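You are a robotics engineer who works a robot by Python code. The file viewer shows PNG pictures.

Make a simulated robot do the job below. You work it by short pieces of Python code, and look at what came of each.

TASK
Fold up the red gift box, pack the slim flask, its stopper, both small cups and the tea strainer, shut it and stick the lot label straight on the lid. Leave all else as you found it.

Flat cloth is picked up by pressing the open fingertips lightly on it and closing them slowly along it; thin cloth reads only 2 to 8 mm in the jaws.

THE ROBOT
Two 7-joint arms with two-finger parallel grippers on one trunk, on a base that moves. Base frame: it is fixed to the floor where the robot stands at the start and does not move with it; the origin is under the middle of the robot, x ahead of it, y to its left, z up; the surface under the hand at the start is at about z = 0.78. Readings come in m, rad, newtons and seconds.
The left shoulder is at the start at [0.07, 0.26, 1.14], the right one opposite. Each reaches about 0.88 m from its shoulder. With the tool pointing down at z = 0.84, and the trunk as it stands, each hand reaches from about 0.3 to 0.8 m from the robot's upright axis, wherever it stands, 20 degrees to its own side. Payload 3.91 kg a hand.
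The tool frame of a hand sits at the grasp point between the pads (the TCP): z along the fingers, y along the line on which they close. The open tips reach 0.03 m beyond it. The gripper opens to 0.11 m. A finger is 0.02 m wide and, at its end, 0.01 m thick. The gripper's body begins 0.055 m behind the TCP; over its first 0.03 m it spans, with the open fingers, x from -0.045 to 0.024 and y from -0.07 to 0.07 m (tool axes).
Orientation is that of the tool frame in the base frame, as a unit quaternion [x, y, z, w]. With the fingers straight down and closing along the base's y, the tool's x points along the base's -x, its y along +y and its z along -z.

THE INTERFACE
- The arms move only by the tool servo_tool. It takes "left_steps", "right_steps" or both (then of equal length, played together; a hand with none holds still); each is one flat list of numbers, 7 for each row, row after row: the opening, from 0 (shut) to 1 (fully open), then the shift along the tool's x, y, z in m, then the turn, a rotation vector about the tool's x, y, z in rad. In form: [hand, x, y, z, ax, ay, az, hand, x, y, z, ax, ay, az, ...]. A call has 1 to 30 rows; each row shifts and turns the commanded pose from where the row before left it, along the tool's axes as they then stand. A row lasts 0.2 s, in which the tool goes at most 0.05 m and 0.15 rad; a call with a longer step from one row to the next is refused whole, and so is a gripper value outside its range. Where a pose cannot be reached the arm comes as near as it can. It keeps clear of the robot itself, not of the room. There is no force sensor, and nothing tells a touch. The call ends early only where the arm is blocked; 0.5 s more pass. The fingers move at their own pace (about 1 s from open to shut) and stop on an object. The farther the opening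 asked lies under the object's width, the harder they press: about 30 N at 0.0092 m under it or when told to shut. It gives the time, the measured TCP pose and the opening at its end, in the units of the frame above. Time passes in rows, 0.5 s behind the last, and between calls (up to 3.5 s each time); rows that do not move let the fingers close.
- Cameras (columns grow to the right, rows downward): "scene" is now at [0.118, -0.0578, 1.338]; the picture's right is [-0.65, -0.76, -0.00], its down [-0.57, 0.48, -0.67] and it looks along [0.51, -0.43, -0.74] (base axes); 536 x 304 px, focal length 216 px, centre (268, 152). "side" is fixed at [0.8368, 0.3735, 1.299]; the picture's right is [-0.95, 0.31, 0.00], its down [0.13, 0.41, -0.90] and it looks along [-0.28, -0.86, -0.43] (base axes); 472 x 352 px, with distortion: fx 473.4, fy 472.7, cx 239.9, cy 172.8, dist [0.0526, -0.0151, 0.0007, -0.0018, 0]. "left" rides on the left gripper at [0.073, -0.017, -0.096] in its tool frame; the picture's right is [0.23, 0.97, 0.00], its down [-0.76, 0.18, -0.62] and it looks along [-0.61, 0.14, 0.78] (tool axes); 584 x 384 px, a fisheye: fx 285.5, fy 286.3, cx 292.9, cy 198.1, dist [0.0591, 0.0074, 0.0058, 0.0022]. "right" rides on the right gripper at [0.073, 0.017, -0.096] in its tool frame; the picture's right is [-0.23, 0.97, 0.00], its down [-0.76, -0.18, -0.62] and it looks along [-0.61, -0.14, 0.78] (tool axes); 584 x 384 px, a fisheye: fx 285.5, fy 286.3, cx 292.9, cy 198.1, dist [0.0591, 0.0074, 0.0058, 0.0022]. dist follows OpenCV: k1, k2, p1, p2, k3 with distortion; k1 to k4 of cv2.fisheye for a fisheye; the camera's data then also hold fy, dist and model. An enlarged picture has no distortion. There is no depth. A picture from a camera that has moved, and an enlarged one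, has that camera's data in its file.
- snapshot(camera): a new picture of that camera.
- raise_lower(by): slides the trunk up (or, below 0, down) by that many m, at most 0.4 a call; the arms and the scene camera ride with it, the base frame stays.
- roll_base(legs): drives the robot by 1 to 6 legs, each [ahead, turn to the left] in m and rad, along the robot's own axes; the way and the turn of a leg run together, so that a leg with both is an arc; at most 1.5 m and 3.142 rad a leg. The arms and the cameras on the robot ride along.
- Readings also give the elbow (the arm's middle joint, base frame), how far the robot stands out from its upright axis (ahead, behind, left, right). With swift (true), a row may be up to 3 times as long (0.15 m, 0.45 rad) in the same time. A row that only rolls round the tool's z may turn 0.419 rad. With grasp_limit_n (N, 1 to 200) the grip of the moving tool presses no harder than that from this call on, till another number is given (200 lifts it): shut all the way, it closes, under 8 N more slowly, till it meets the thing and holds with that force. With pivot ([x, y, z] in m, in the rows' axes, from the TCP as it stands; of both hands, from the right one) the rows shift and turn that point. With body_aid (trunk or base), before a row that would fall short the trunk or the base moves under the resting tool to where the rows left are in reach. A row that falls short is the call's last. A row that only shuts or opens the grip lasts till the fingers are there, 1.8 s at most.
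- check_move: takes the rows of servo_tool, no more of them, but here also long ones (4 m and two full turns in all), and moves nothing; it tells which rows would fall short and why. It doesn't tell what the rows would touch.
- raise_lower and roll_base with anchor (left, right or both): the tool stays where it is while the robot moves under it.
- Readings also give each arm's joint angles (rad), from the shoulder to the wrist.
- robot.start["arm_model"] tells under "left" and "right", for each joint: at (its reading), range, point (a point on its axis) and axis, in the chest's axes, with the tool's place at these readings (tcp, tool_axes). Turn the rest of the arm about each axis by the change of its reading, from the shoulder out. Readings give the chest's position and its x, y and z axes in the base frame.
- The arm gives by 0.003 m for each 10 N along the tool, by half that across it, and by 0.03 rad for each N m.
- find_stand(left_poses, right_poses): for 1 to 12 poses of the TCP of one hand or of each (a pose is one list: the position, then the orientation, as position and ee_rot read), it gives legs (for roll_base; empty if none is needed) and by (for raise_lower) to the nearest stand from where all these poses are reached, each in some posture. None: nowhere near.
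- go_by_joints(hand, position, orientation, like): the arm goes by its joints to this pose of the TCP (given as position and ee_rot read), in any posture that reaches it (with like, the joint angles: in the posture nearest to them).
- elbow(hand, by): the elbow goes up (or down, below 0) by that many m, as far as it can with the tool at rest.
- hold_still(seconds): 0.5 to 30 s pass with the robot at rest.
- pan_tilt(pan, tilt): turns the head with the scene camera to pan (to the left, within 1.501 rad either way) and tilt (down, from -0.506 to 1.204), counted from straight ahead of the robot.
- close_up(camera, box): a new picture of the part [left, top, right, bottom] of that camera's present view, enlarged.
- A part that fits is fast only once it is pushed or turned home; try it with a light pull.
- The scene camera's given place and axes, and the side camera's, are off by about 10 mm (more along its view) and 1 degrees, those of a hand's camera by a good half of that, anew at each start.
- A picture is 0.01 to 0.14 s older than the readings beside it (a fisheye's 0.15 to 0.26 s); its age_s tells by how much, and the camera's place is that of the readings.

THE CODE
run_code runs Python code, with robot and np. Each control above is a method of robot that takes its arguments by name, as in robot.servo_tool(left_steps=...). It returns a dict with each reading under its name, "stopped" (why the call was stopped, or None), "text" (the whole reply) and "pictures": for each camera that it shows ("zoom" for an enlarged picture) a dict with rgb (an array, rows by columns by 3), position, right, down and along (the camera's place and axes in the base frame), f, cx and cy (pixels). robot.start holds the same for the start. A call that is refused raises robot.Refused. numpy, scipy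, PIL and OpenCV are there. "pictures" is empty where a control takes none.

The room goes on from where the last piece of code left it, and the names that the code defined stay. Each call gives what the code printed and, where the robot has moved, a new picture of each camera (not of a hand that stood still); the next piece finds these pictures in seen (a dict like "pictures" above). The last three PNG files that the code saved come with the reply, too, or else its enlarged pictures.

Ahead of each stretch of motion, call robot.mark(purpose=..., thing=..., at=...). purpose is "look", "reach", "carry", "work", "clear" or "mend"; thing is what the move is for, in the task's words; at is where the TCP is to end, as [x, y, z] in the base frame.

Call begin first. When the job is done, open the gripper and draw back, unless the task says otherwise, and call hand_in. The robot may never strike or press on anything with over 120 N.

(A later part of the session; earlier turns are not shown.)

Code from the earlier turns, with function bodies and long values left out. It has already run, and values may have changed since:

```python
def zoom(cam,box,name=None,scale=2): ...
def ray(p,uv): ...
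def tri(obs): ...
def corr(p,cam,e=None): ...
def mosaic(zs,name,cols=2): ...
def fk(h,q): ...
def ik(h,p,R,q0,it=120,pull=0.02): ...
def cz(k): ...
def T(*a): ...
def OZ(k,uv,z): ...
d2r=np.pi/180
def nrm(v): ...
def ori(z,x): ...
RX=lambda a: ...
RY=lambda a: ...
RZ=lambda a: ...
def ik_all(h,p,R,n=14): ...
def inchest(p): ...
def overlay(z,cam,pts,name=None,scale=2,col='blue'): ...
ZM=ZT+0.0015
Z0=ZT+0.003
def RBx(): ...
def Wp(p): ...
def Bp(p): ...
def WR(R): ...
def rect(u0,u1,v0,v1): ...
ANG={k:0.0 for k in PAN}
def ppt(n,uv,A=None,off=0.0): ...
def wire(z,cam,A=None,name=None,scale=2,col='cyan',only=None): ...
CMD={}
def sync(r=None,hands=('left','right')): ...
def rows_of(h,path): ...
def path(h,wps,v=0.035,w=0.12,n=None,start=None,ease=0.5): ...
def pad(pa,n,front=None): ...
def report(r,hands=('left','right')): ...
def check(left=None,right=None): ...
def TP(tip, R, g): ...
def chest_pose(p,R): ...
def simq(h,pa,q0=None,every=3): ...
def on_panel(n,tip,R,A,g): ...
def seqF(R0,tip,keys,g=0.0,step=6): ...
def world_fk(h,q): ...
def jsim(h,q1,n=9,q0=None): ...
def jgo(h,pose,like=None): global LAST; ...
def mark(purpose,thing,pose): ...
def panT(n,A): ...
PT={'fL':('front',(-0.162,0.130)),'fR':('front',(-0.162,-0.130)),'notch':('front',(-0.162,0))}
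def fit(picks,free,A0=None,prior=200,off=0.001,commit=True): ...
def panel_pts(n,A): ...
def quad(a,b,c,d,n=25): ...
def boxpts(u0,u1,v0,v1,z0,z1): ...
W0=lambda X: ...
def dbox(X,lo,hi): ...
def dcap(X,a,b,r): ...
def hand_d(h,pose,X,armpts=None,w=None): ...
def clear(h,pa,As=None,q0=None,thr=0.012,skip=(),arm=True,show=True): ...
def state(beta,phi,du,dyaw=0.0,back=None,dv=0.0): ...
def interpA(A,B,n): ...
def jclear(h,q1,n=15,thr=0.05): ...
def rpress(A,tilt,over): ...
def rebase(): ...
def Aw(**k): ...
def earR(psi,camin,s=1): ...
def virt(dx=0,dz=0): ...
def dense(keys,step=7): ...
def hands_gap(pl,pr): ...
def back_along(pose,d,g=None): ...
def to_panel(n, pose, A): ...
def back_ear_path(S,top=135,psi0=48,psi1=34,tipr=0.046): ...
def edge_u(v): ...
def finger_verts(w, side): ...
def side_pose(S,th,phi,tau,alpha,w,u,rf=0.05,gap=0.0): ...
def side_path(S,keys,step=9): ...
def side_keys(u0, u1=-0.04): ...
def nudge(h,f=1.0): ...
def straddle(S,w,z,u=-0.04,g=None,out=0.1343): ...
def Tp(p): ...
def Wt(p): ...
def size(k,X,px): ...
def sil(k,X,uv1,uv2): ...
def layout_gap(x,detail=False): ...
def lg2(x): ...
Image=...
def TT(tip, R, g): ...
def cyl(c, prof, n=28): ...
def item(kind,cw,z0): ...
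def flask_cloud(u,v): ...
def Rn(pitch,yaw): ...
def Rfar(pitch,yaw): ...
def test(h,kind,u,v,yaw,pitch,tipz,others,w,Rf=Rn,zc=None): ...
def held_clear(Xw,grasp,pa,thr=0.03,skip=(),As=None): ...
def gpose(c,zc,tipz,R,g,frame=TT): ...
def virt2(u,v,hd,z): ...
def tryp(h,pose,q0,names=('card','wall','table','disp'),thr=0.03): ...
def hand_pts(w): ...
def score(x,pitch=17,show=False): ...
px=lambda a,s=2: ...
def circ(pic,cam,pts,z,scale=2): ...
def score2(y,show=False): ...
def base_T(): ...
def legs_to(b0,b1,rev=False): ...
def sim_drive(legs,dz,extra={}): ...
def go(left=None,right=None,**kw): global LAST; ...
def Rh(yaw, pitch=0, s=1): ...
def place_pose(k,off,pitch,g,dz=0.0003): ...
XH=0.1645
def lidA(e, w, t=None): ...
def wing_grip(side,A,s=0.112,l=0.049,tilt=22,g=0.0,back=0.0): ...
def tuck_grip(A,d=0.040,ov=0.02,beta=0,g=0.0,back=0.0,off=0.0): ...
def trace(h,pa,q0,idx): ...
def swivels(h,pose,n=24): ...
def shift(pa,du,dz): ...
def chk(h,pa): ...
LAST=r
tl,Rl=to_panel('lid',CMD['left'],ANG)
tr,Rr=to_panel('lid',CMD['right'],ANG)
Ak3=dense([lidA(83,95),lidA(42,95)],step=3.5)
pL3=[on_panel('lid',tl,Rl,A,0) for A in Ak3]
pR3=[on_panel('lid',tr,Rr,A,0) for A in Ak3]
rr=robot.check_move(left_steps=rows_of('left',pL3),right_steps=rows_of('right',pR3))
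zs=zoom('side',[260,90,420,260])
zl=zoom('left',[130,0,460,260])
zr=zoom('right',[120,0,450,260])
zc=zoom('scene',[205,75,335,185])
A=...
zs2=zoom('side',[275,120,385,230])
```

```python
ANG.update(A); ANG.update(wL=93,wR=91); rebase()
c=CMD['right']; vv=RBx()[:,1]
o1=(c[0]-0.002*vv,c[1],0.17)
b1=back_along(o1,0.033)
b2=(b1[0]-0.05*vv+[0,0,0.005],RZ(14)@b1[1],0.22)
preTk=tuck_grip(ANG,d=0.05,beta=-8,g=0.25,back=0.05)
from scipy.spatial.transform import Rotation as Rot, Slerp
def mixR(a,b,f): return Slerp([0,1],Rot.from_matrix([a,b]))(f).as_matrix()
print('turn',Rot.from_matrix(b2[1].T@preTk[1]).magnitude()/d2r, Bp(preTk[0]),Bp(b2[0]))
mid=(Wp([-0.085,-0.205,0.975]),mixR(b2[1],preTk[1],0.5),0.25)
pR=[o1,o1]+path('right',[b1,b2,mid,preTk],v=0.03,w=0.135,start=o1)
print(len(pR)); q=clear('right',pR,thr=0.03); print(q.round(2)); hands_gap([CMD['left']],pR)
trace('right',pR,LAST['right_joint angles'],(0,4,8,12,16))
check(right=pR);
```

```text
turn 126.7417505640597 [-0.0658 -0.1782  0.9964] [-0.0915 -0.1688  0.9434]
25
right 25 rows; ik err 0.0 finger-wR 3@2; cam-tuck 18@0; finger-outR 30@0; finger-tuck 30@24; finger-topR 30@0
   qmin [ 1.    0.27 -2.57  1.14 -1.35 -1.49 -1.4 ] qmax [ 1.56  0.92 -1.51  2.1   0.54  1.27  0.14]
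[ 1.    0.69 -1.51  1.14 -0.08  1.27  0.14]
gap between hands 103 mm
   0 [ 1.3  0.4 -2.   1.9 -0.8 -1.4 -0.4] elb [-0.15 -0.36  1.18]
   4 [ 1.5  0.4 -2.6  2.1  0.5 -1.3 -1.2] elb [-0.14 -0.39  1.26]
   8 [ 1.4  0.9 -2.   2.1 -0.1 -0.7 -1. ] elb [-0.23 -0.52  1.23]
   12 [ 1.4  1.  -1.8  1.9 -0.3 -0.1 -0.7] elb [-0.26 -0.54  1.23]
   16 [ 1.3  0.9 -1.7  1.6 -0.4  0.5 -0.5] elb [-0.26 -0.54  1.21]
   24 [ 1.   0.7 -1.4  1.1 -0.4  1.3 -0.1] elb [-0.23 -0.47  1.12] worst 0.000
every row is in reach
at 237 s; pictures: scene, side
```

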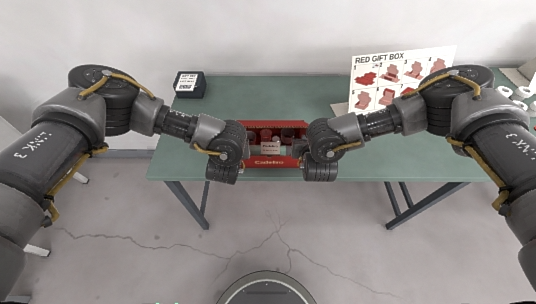

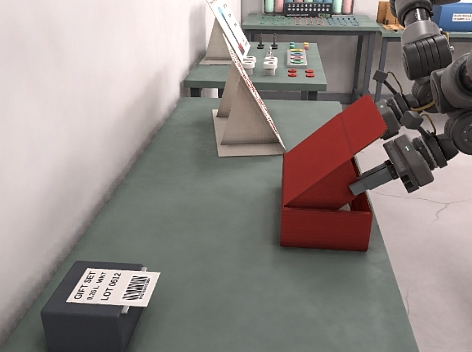

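```python
def turn_tip(pose,Rw,dp=0,g=None):
    tip=pose[0]+0.03*pose[1][:,2]+dp; R=Rw@pose[1]; return (tip-0.03*R[:,2],R,pose[2] if g is None else g)
o1=(c[0]-0.002*vv,c[1],0.2)
b1=turn_tip(o1,RZ(11),-0.027*c[1][:,2]-0.002*vv,0.2)
b2=turn_tip(o1,RZ(26),-0.032*c[1][:,2]-0.04*vv+[0,0,0.008],0.22)
mid=(Wp([-0.082,-0.20,0.975]),mixR(b2[1],preTk[1],0.5),0.25)
pR=[o1,o1]+path('right',[b1,b2,mid,preTk],v=0.03,w=0.135,start=o1)
print(len(pR)); q=clear('right',pR,thr=0.03)
trace('right',pR,LAST['right_joint angles'],(0,2,3,4,5,6,8,12,16))
check(right=pR);
```

```text
25
right 25 rows; ik err 0.0 finger-wR 7@0; cam-tuck 18@0; finger-outR 30@0; finger-tuck 30@24; finger-topR 30@0
   qmin [ 1.    0.25 -2.57  1.14 -1.06 -1.34 -1.54] qmax [ 1.62  0.9  -1.5   2.06  0.59  1.27  0.14]
   0 [ 1.3  0.4 -2.   1.9 -0.8 -1.4 -0.4] elb [-0.15 -0.36  1.18]
   2 [ 1.4  0.3 -2.2  2.  -0.7 -1.3 -0.3] elb [-0.13 -0.36  1.22]
   3 [ 1.6  0.3 -2.6  2.  -0.  -1.3 -0.6] elb [-0.12 -0.33  1.28]
   4 [ 1.4  0.6 -2.4  2.1  0.6 -1.1 -1.5] elb [-0.17 -0.43  1.22]
   5 [ 1.4  0.7 -2.3  2.1  0.5 -0.9 -1.6] elb [-0.2  -0.48  1.22]
   6 [ 1.4  0.8 -2.2  2.1  0.2 -0.8 -1.5] elb [-0.22 -0.5   1.23]
   8 [ 1.4  0.9 -2.1  2.  -0.1 -0.5 -1.2] elb [-0.24 -0.53  1.23]
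   12 [ 1.4  0.9 -1.9  1.8 -0.3  0.1 -0.8] elb [-0.25 -0.54  1.23]
   16 [ 1.3  0.9 -1.7  1.6 -0.4  0.6 -0.6] elb [-0.25 -0.53  1.21]
   24 [ 1.   0.7 -1.4  1.1 -0.4  1.3 -0.1] elb [-0.23 -0.46  1.12] worst 0.000
every row is in reach
at 237 s; pictures: scene, side
```

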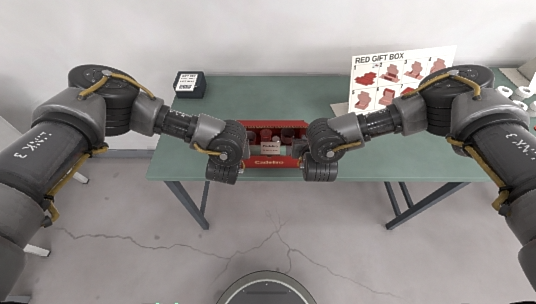

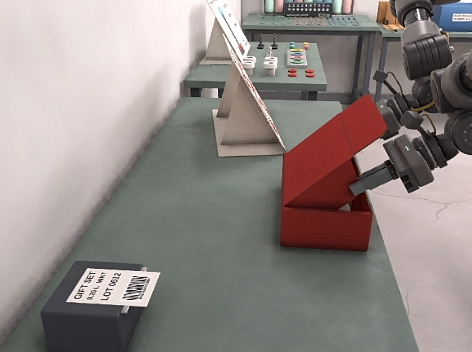

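```python
mark('reach','tuck of the lid',preTk)
r=go(right=pR)
zr=robot.snapshot(camera='right')['pictures']['right']; wire(zr,'right',name='/tmp/a.png',only=['lid','tuck','wR','front','back','outR'])
zs=zoom('side',[260,90,420,260]); wire(zs,'side',name='/tmp/b.png',only=['lid','tuck','wL','front','back','outL'])
zc=zoom('scene',[215,100,335,180]); wire(zc,'scene',name='/tmp/c.png',only=['lid','tuck','front','back','topL','topR']);
```

```text
right tip [-0.0688 -0.149   1.0001] err mm [-0.  -0.5  1.1] deg [-0.3 -0.3 -0.2] w 0.028 q [ 0.99  0.68 -1.41  1.12 -0.33  1.26 -0.04] elb [-0.3  -0.46  1.13]
at 245 s; pictures: scene, right, side, a.png, b.png, c.png
```

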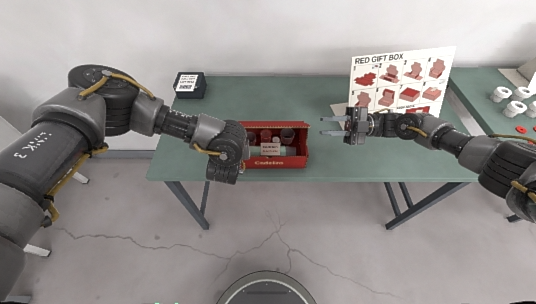

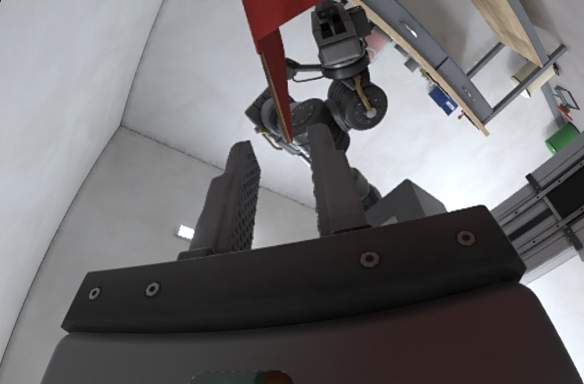

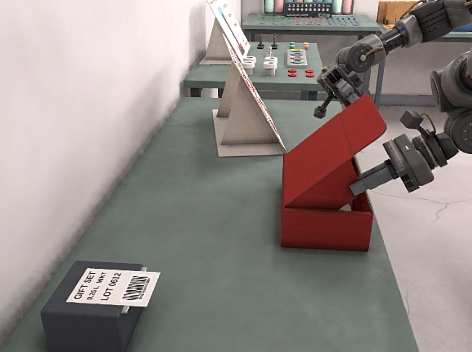

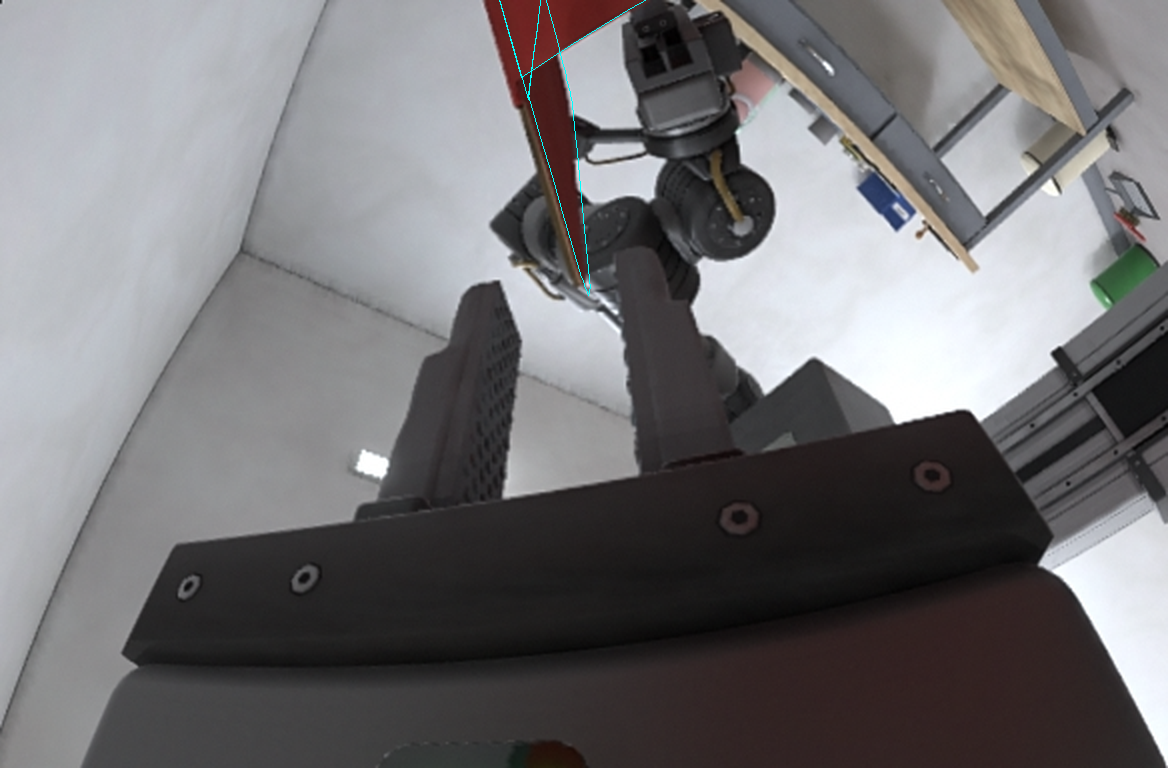

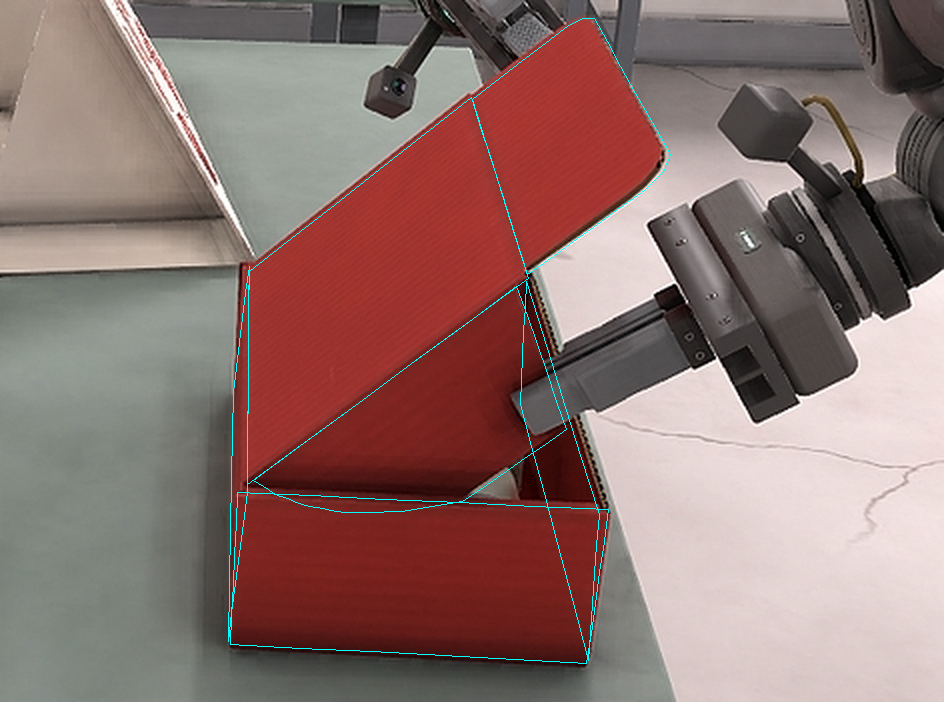

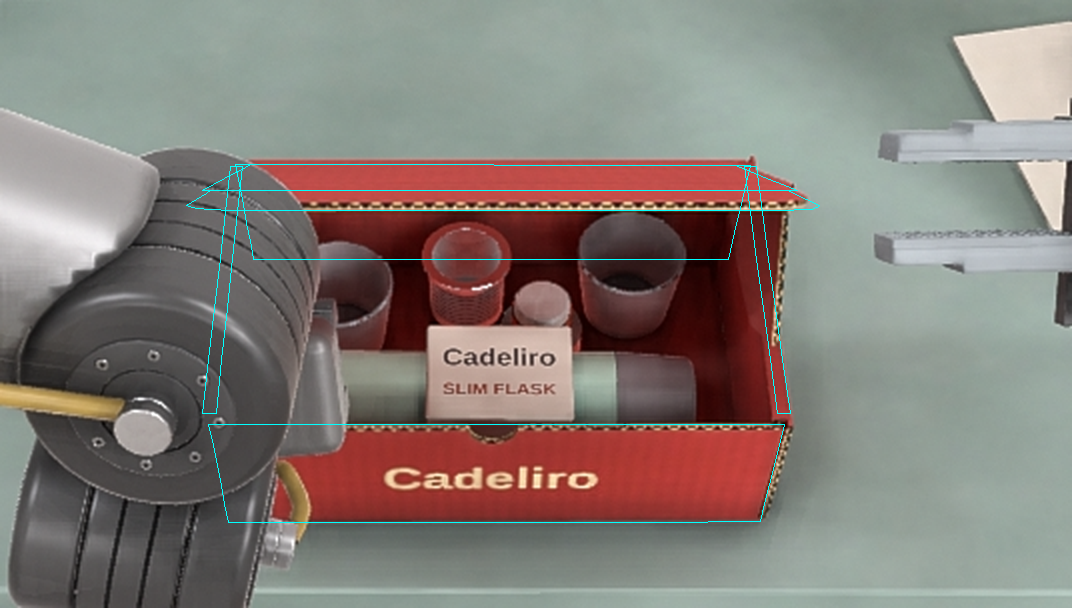

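```python
z1=zoom('side',[272,195,312,255]); z2=zoom('side',[345,195,385,255]); 
a=wire(z1,'side',scale=1,only=['back','lid','outL']); b=wire(z2,'side',scale=1,only=['front','outL','topL'])
im=Image.new('RGB',(a.width*2,a.height*2)); 
for k,x in enumerate([Image.fromarray(z1['rgb']),Image.fromarray(z2['rgb']),a,b]): im.paste(x,((k%2)*a.width,(k//2)*a.height))
im.save('/tmp/a.png'); print(a.size)
z3=zoom('scene',[285,145,320,173],'/tmp/b.png',2)
z4=zoom('left',[150,190,260,290],'/tmp/c.png',1)
```

```text
(472, 351)
at 245 s; pictures: a.png, b.png, c.png
```

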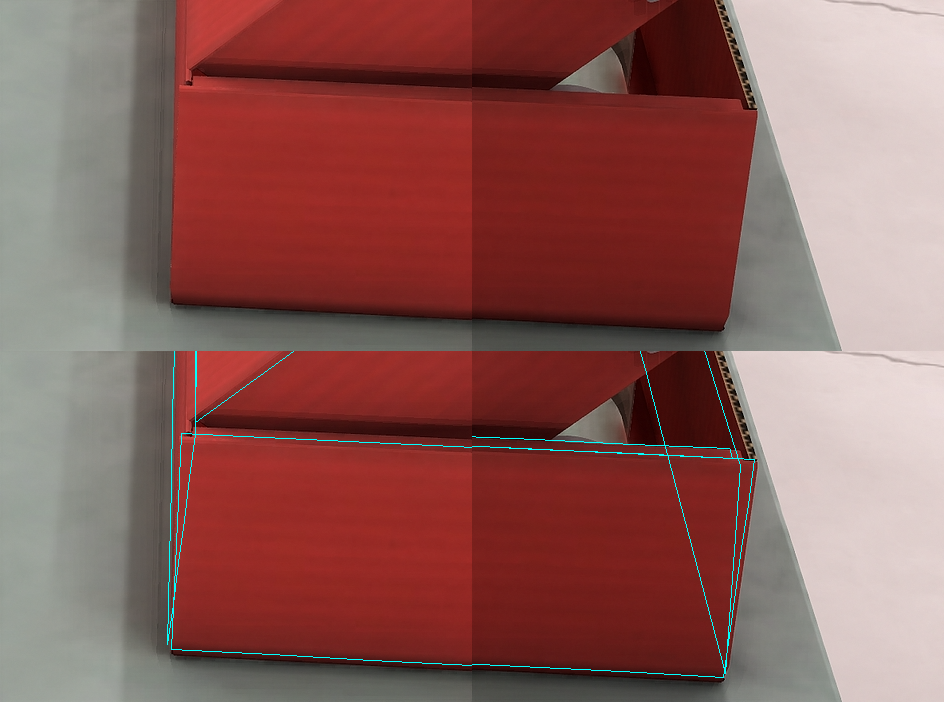

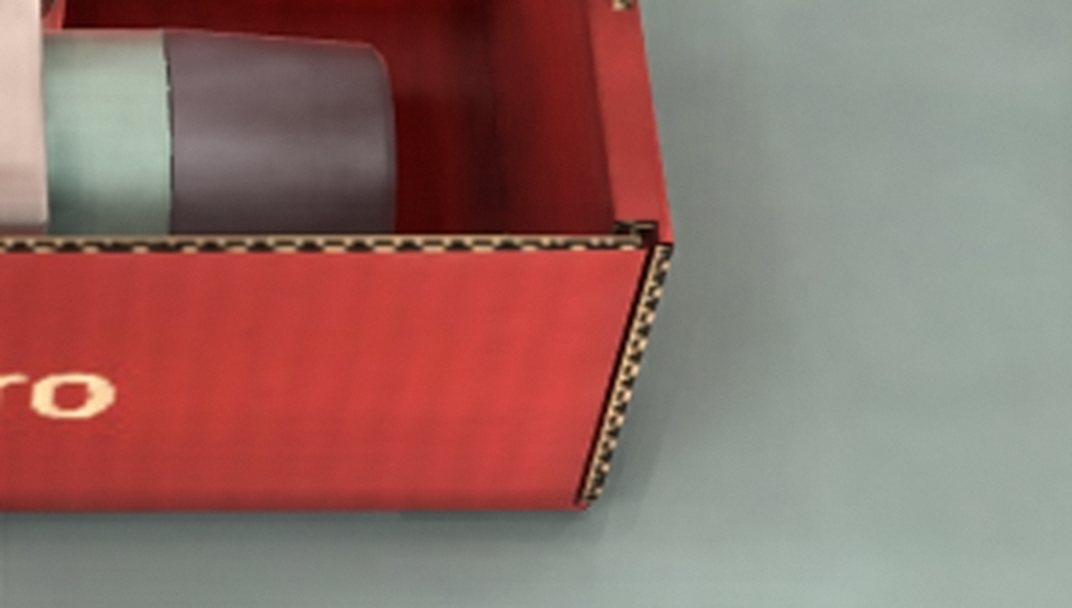

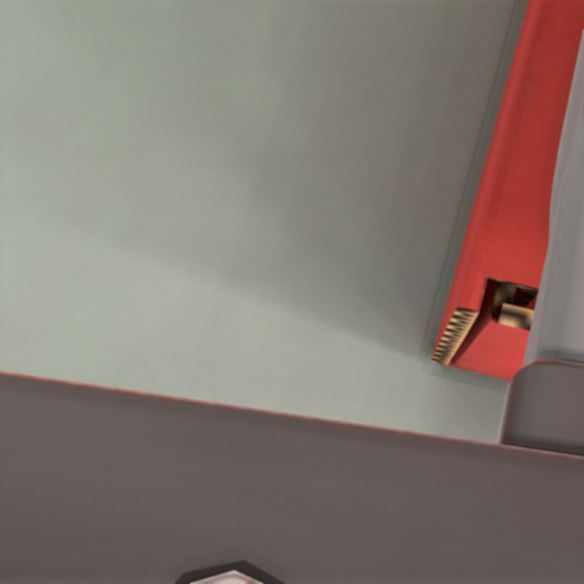

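```python
ANG['lid']+=1.0; ANG.update(front=91.3,back=93.0)
zr2=zoom('right',[220,20,340,160],'/tmp/a.png',1); wire(zr2,'right',name='/tmp/b.png',only=['lid','tuck','wR'],scale=1)
A=fit([(zc,'scene',2,{'notch':(493,427),'tM':(505,205),'lR':(793,187)}),(zs,'side',2,{'lL':(528,272),'lR':(471,96),'hL':(247,481),'oLB':(235,491),'oLF':(608,509),'tL':(664,164),'tR':(586,21)})],['du','dv','lid','tuck'],off=0.0,commit=False)
```

```text
rms 1.42 du -0.6±0.6, dv 0.4±0.6, lid 43.6±0.3, tuck 1.1±0.9
at 245 s; pictures: a.png, b.png
```

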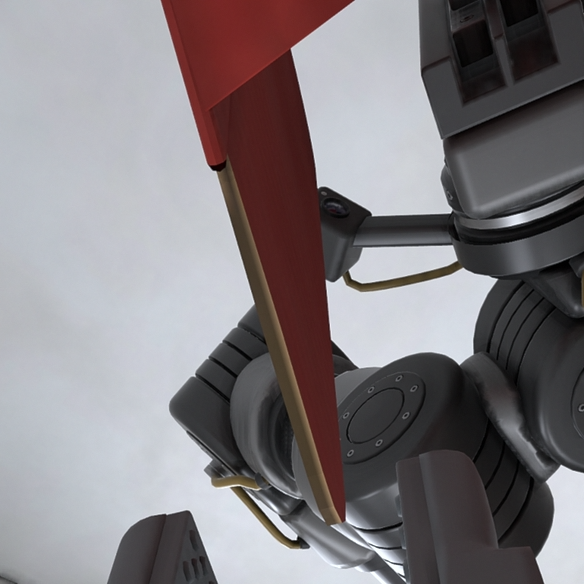

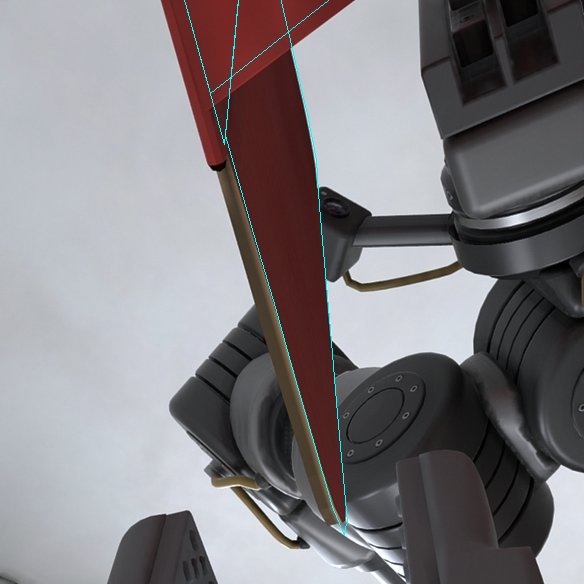

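```python
X,res=tri([(corr(zc,'scene'),px([[793,187]])),(corr(zs,'side'),px([[471,96]])),(corr(zr2,'right'),[[217,167]])])
ANG.update(A); Rp,t=panT('lid',ANG); print(Rp.T@(Bp(X)-t)-[XH,0,ZM],res)
for nm,uv in (('lid corner',[217,167]),('wing root',[210,108]),('tuck far corner',[338,523])):
    d=ray(corr(zr2,'right'),[uv])[0]; o=np.array(corr(zr2,'right')['position'])
    ol=Rp.T@(Bp(o)-t); dl=Rp.T@(RBx().T@d)
    print(nm,[ (ol+dl*(vv_-ol[1])/dl[1]-[XH,0,ZM]).round(4) for vv_ in (-0.1225,-0.119,-0.105)])
```

```text
[ 0.1593 -0.1208 -0.0006] [0.0003 0.001  0.0012]
lid corner [array([ 0.1596, -0.1225, -0.0013]), array([ 0.1607, -0.119 , -0.0018]), array([ 0.1649, -0.105 , -0.0037])]
wing root [array([ 0.1527, -0.1225, -0.0002]), array([ 0.1536, -0.119 , -0.0006]), array([ 0.1572, -0.105 , -0.0023])]
tuck far corner [array([ 0.2192, -0.1225,  0.0022]), array([ 0.2217, -0.119 ,  0.0019]), array([ 0.2317, -0.105 ,  0.0004])]
at 245 s; pictures: none, as the robot has not moved
```

```python
rebase()
TD,TB=0.0548,-10
gTk=tuck_grip(ANG,d=TD,ov=0.019,beta=TB,g=0.22,off=-0.001)
pR=path('right',[gTk],v=0.016); clear('right',pR,thr=0.02)
mark('reach','tuck of the lid',gTk)
r=go(right=pR+[gTk,gTk[:2]+(0.0,)])
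zr2=zoom('right',[200,0,360,200]); wire(zr2,'right',name='/tmp/a.png',only=['lid','tuck','wR'],scale=2)
zs=zoom('side',[320,70,400,130]); wire(zs,'side',name='/tmp/b.png',only=['lid','tuck'],scale=2);
```

```text
right 5 rows; ik err 0.0 finger-tuck 10@4
   qmin [ 0.97  0.62 -1.41  1.1  -0.33  1.2  -0.04] qmax [ 0.98  0.66 -1.37  1.16 -0.33  1.27 -0.03]
right tip [-0.0749 -0.1018  1.0092] err mm [ 0.1 -1.8  0.7] deg [-0.1 -0.1 -0.1] w 0.0021 q [ 0.96  0.63 -1.37  1.18 -0.33  1.18 -0.03] elb [-0.29 -0.45  1.12]
at 247 s; pictures: scene, right, side, a.png, b.png
```

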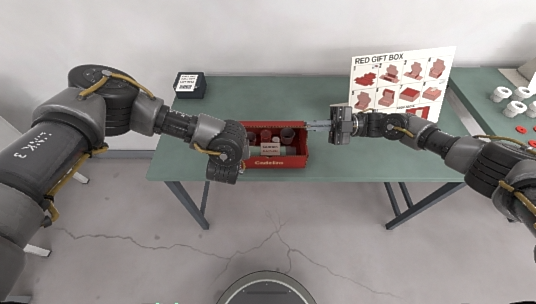

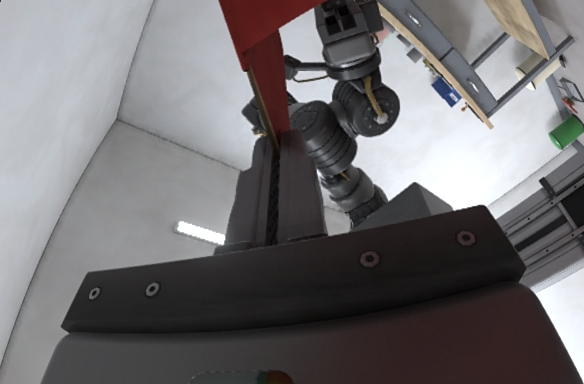

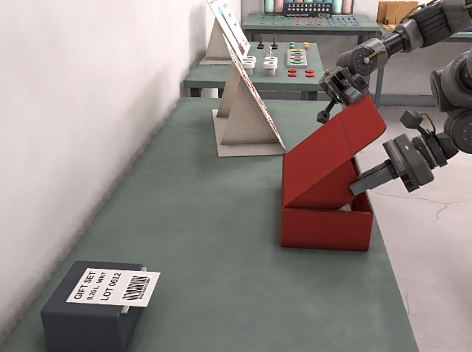

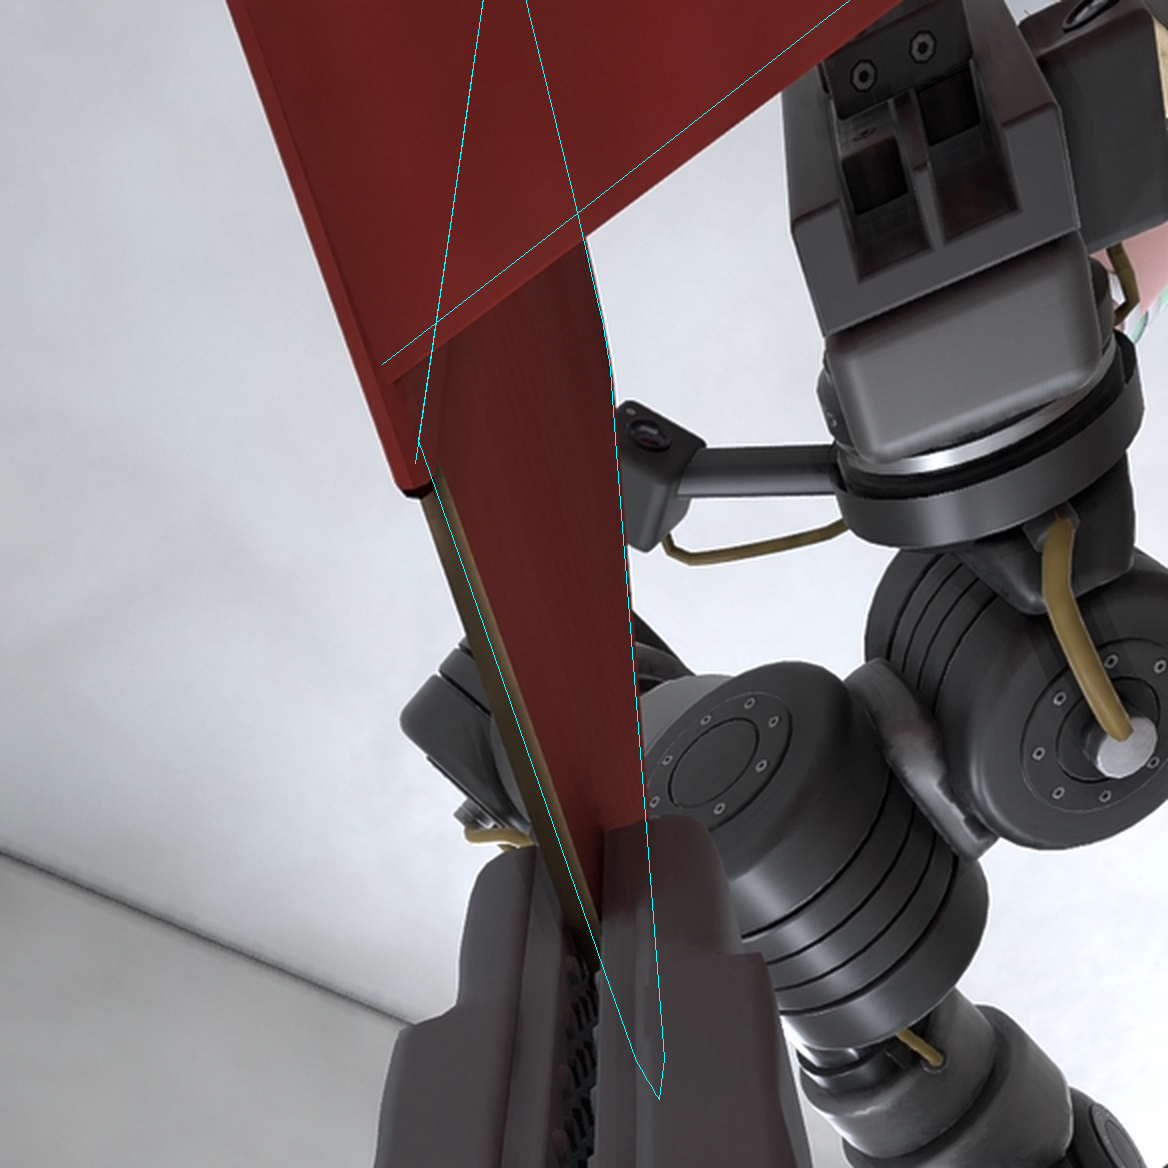

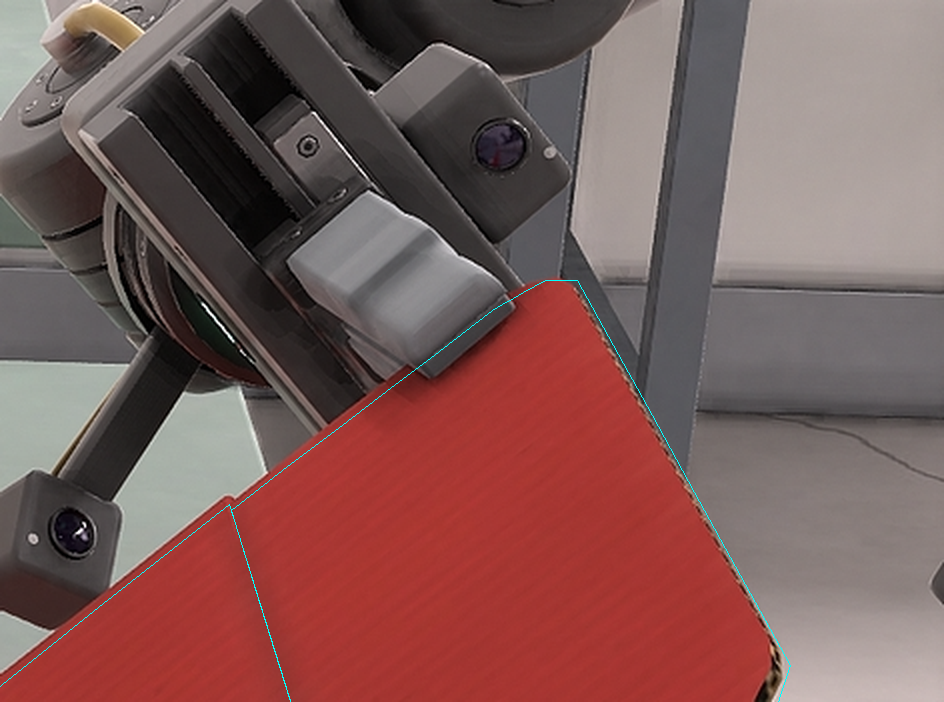

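```python
tt,Rt=to_panel('tuck',CMD['right'],ANG); print(tt-[0.322,0,ZM])
def tk(A,g=0.0): return on_panel('tuck',tt,Rt,A,g)
ANG.update(wL=91,wR=91)
def LA(e,t,back=None):
    A=Aw(tuck=t); 
    if back is not None: A['back']=back
    A['lid']=180-A['back']-e; return A
enow=180-ANG['back']-ANG['lid']
At=dense([LA(enow,ANG['tuck']),LA(41,50),LA(36,86),LA(31,98)],step=6)
c=CMD['left']; vv=RBx()[:,1]
o1=(c[0]+0.002*vv,c[1],0.2)
b1=turn_tip(o1,RZ(-11),-0.027*c[1][:,2]+0.002*vv,0.2)
b2=turn_tip(o1,RZ(-24),-0.032*c[1][:,2]+0.05*vv+[0,0,0.005],0.15)
Rw=ori([np.sin(9*d2r),-np.sin(5*d2r),-1],[1,0,0]); ztop=Z0+0.0825
hold=TP([0.035,0.1375,ztop-0.003],Rw,0.0); preh=TP([0.035,0.1385,ztop+0.012],Rw,0.0)
mid=TP([-0.02,0.19,0.905],mixR(RBx().T@b2[1],Rw,0.55),0.0)
pL=[o1,o1]+path('left',[b1,b2,mid,preh],v=0.03,w=0.12,start=o1); pL+=path('left',[hold],n=3,start=preh)
n0=8; pR=[tuple(CMD['right'])]*n0+[tk(A) for A in At]; AA=[ANG]*n0+At
print(len(pL),len(pR))
clear('left',pL,AA,thr=0.025); clear('right',pR,AA,thr=0.02,skip=[('finger','tuck')])
check(left=pL,right=pR);
```

```text
[ 0.0548 -0.1    -0.001 ]
19 25
left 19 rows; ik err 0.0 finger-topL -3@18; finger-outL -3@18; body-wL -3@18; body-lid -3@18; finger-inL -0@18; body-tuck 0@13; finger-lid 2@18; finger-wL 2@18; finger-eBL 9@18; cam-tuck 20@0
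   qmin [ 1.35  0.14 -2.57  0.99 -1.29 -1.34 -1.53] qmax [ 1.6   0.62 -2.03  2.07  0.65  0.12  0.29]
right 25 rows; ik err 0.0 finger-wR 2@24; finger-inR 17@24; finger-topR 17@24; finger-outR 18@24
   qmin [ 0.97  0.56 -1.96  1.06 -0.33  1.04 -1.59] qmax [ 1.09  0.63 -1.37  1.18  0.32  1.2  -0.03]
every row is in reach
at 247 s; pictures: scene, side
```

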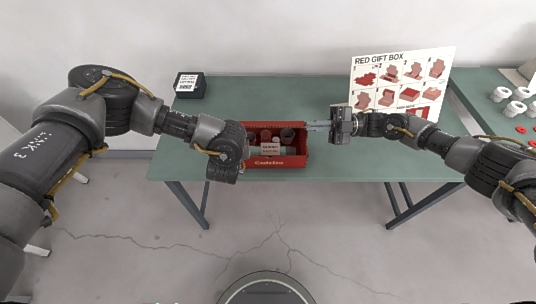

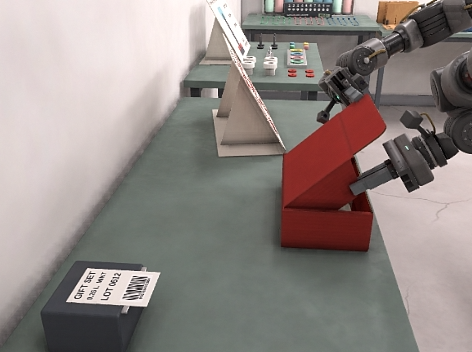

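```python
At=dense([LA(enow,ANG['tuck']),LA(37,45),LA(33,80),LA(31,98)],step=6)
Rw=ori([np.sin(8*d2r),-np.sin(7*d2r),-1],[1,0,0])
hold=TP([0.042,0.1375,ztop-0.003],Rw,0.0); preh=TP([0.042,0.140,ztop+0.012],Rw,0.0)
mid=TP([-0.01,0.21,0.90],mixR(RBx().T@b2[1],Rw,0.55),0.0); mid2=TP([0.035,0.175,0.893],mixR(RBx().T@b2[1],Rw,0.92),0.0)
pL=[o1,o1]+path('left',[b1,b2,mid,mid2,preh],v=0.024,w=0.10,start=o1); pL+=path('left',[hold],n=3,start=preh)
n0=8; pR=[tuple(CMD['right'])]*n0+[tk(A) for A in At]; AA=[ANG]*n0+At
print(len(pL),len(pR))
clear('left',pL,AA,thr=0.025); clear('right',pR,AA,thr=0.02,skip=[('finger','tuck')])
check(left=pL,right=pR);
```

```text
22 25
left 22 rows; ik err 0.0 finger-topL -3@21; finger-outL -3@21; finger-inL -0@21; finger-wL 2@21; finger-lid 2@21; finger-eBL 8@21; body-wL 15@21; body-lid 15@21; cam-tuck 20@0
   qmin [ 1.35  0.14 -2.57  0.92 -1.29 -1.34 -1.55] qmax [ 1.6   0.63 -2.02  2.06  0.64  0.18  0.29]
right 25 rows; ik err 0.0 finger-wR 2@24; finger-inR 17@24; finger-topR 17@24; finger-outR 18@24
   qmin [ 0.97  0.56 -1.96  1.06 -0.33  1.04 -1.6 ] qmax [ 1.08  0.63 -1.37  1.19  0.31  1.2  -0.03]
every row is in reach
at 247 s; pictures: scene, side
```

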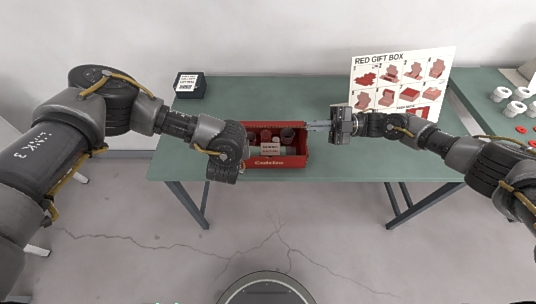

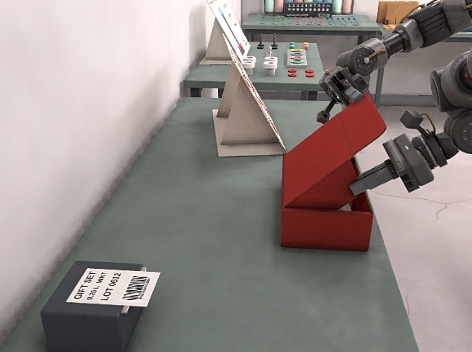

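```python
Rw=ori([np.sin(7*d2r),-np.sin(11*d2r),-1],[1,0,0])
hold=TP([0.056,0.1342,ztop-0.0035],Rw,0.0); preh=TP([0.056,0.138,ztop+0.012],Rw,0.0)
mid=TP([-0.005,0.21,0.90],mixR(RBx().T@b2[1],Rw,0.55),0.0); mid2=TP([0.048,0.175,0.893],mixR(RBx().T@b2[1],Rw,0.92),0.0)
pL=[o1,o1]+path('left',[b1,b2,mid,mid2,preh],v=0.024,w=0.10,start=o1); pL+=path('left',[hold],n=3,start=preh)
clear('left',pL,AA,thr=0.015)
mark('work','tuck of the lid',pR[-1])
r=go(left=pL,right=pR); ANG.update(At[-1])
zr=robot.snapshot(camera='right')['pictures']['right']; wire(zr,'right',name='/tmp/a.png',only=['lid','tuck','wR','front','back','outR'])
zs=zoom('side',[270,120,400,260]); wire(zs,'side',name='/tmp/b.png',only=['lid','tuck','wL','front','back','outL'])
zc=zoom('scene',[215,105,335,180]); wire(zc,'scene',name='/tmp/c.png',only=['lid','tuck','front','back','topL','topR']);
```

```text
left 23 rows; ik err 0.0 finger-outL -3@22; finger-topL -3@22; finger-inL -3@22; finger-wL 1@22; finger-lid 2@22; finger-eBL 6@22; finger-back 11@22
   qmin [ 1.35  0.11 -2.57  0.79 -1.29 -1.34 -1.54] qmax [ 1.63  0.64 -2.03  2.06  0.63  0.29  0.29]
left tip [0.057  0.1341 0.8651] err mm [1.  0.  2.7] deg [-0.1 -0.1 -0.3] w 0.0 q [ 1.37  0.12 -1.73  0.69 -1.1   0.1  -0.96] elb [-0.19  0.28  1.22]
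right tip [-0.0769 -0.1016  0.8943] err mm [ 1.2 -1.7  0.5] deg [ 0.1  0.3 -0. ] w 0.0021 q [ 1.08  0.55 -1.99  1.06  0.37  1.03 -1.55] elb [-0.27 -0.43  1.12]
at 254 s; pictures: scene, right, left, side, a.png, b.png, c.png
```

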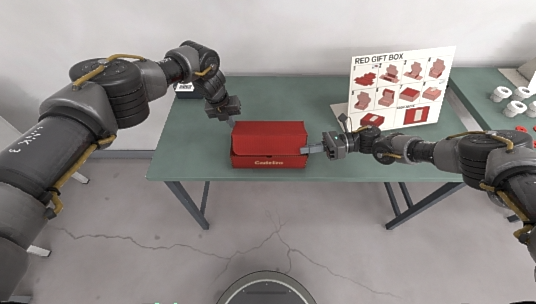

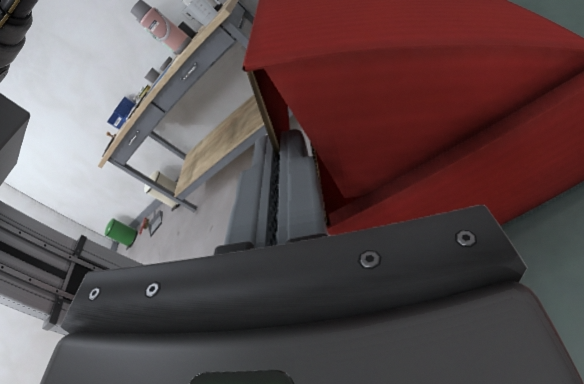

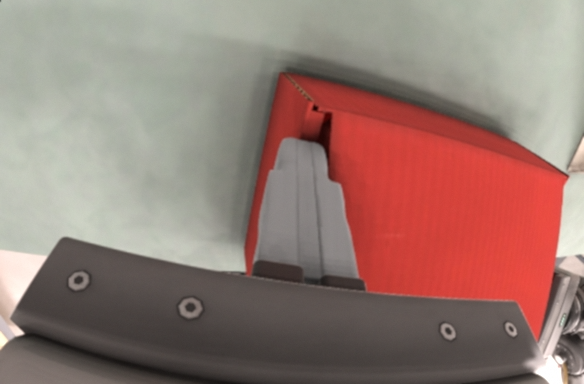

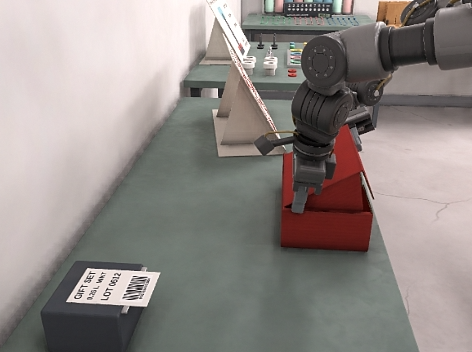

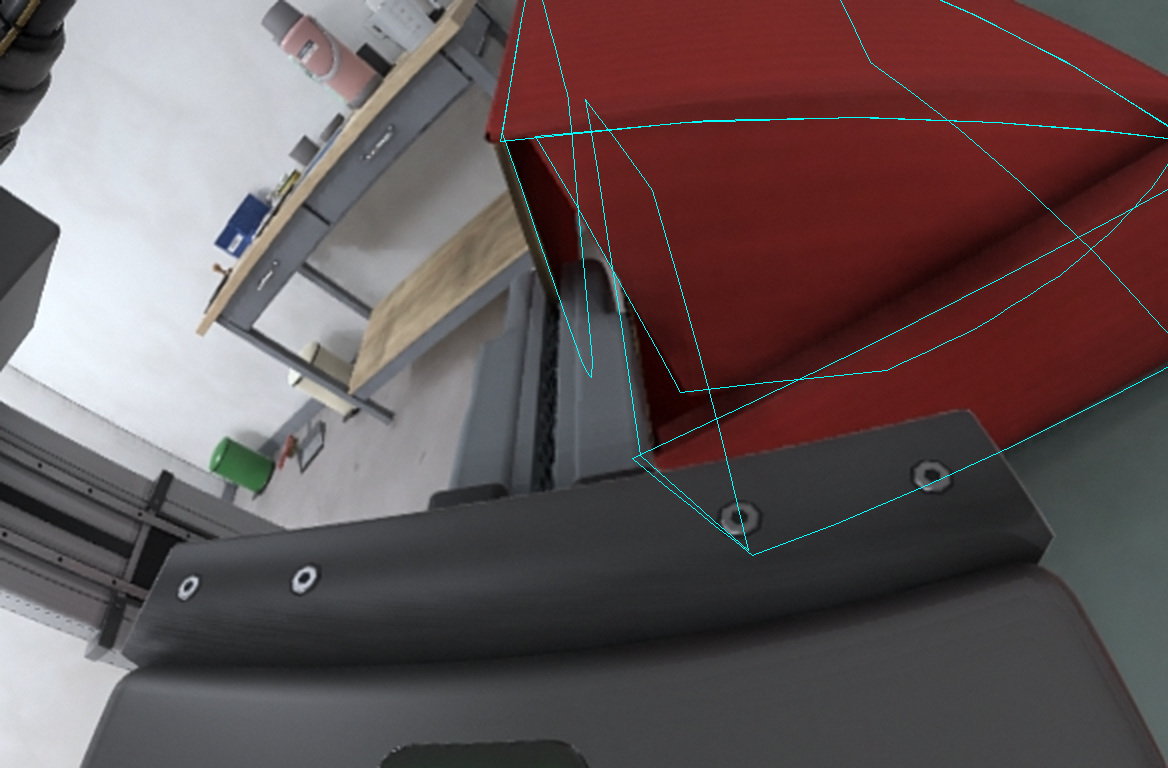

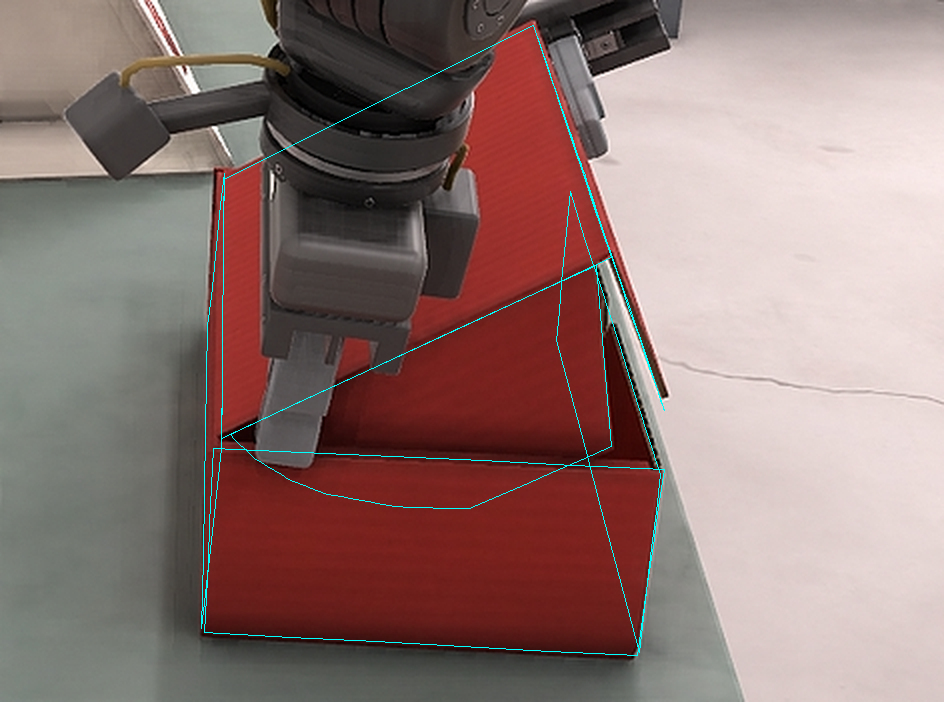

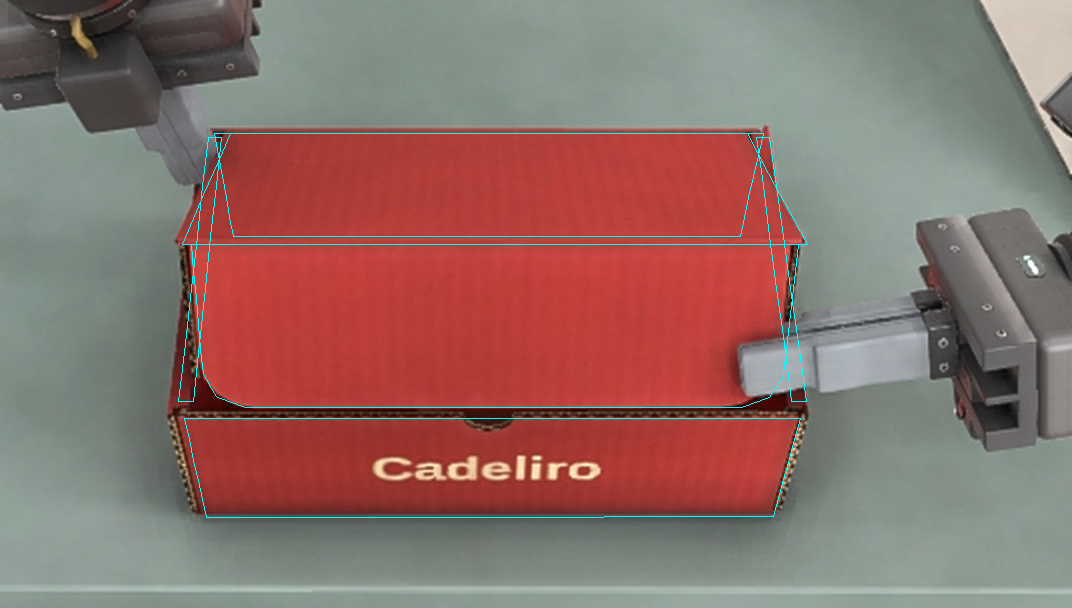

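```python
z1=zoom('side',[345,160,395,220],'/tmp/a.png'); wire(z1,'side',name='/tmp/b.png',only=['tuck','wL','front','outL'])
z2=zoom('left',[265,55,345,135],'/tmp/c.png',1)
```

```text
at 254 s; pictures: a.png, b.png, c.png
```

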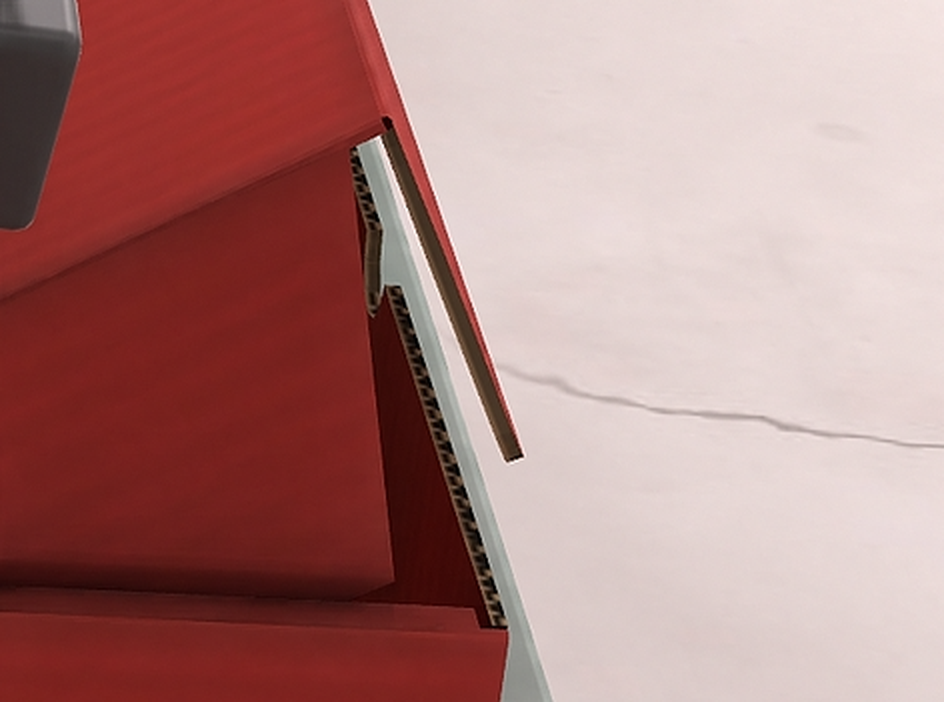

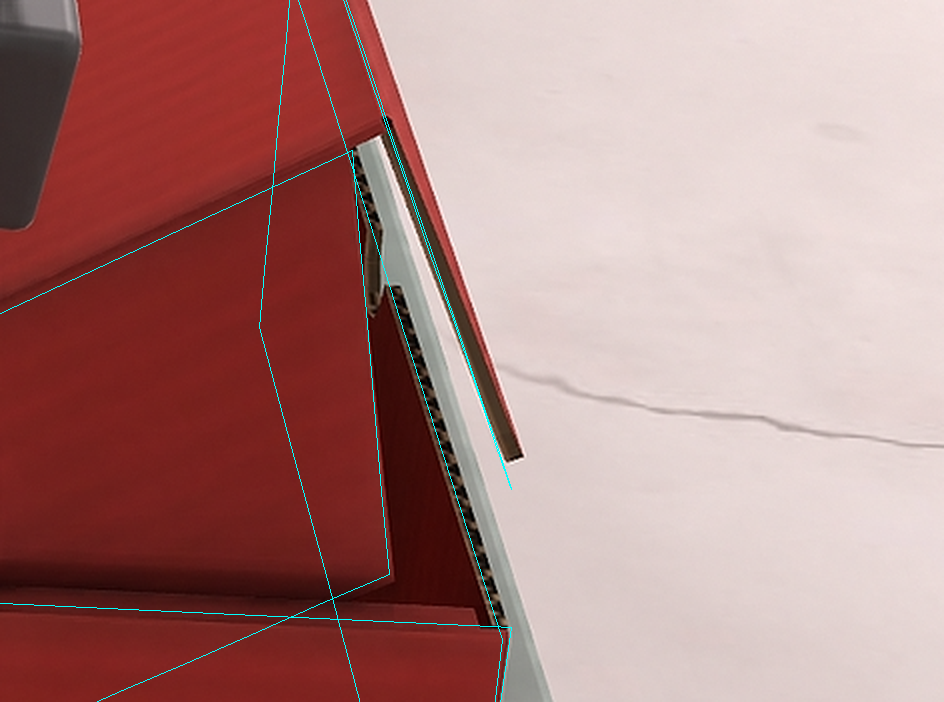

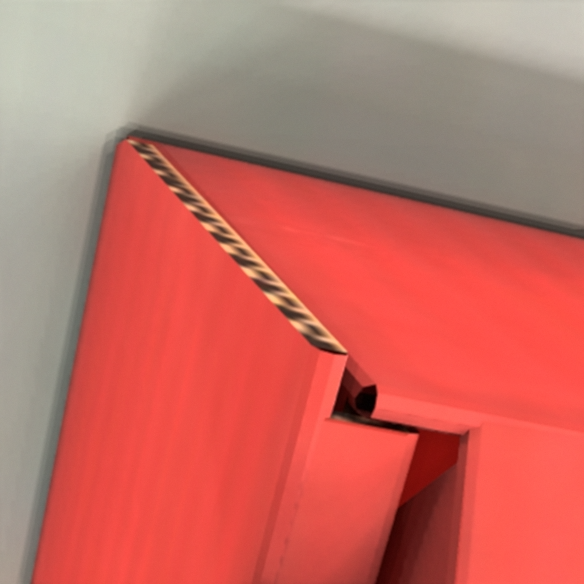

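```python
At=dense([LA(31,98,93),LA(30.5,99.5,90),LA(29,101.5,87.7)],step=1.5)
pR=[tk(A) for A in At]; print(len(pR))
mark('work','tuck of the lid',pR[-1])
r=go(right=pR); ANG.update(At[-1]); report(r,('left',))
z1=zoom('side',[345,160,395,220]); wire(z1,'side',name='/tmp/b.png',only=['tuck','wL','front','outL'])
z2=zoom('left',[265,55,345,135],'/tmp/c.png',1)
zc=zoom('scene',[225,135,325,175]); wire(zc,'scene',name='/tmp/a.png',only=['tuck','front']);
```

```text
6
right tip [-0.0704 -0.1008  0.8886] err mm [-1.9 -0.8  1.4] deg [ 0.1 -0.2  0.3] w 0.0021 q [ 1.07  0.53 -2.    1.    0.4   1.04 -1.62] elb [-0.27 -0.42  1.12]
left tip [0.0564 0.1345 0.8643] err mm [0.5 0.3 2. ] deg [-0.1  0.1 -0. ] w 0.0 q [ 1.37  0.12 -1.73  0.69 -1.1   0.1  -0.96] elb [-0.19  0.28  1.22]
at 256 s; pictures: scene, right, side, b.png, c.png, a.png
```

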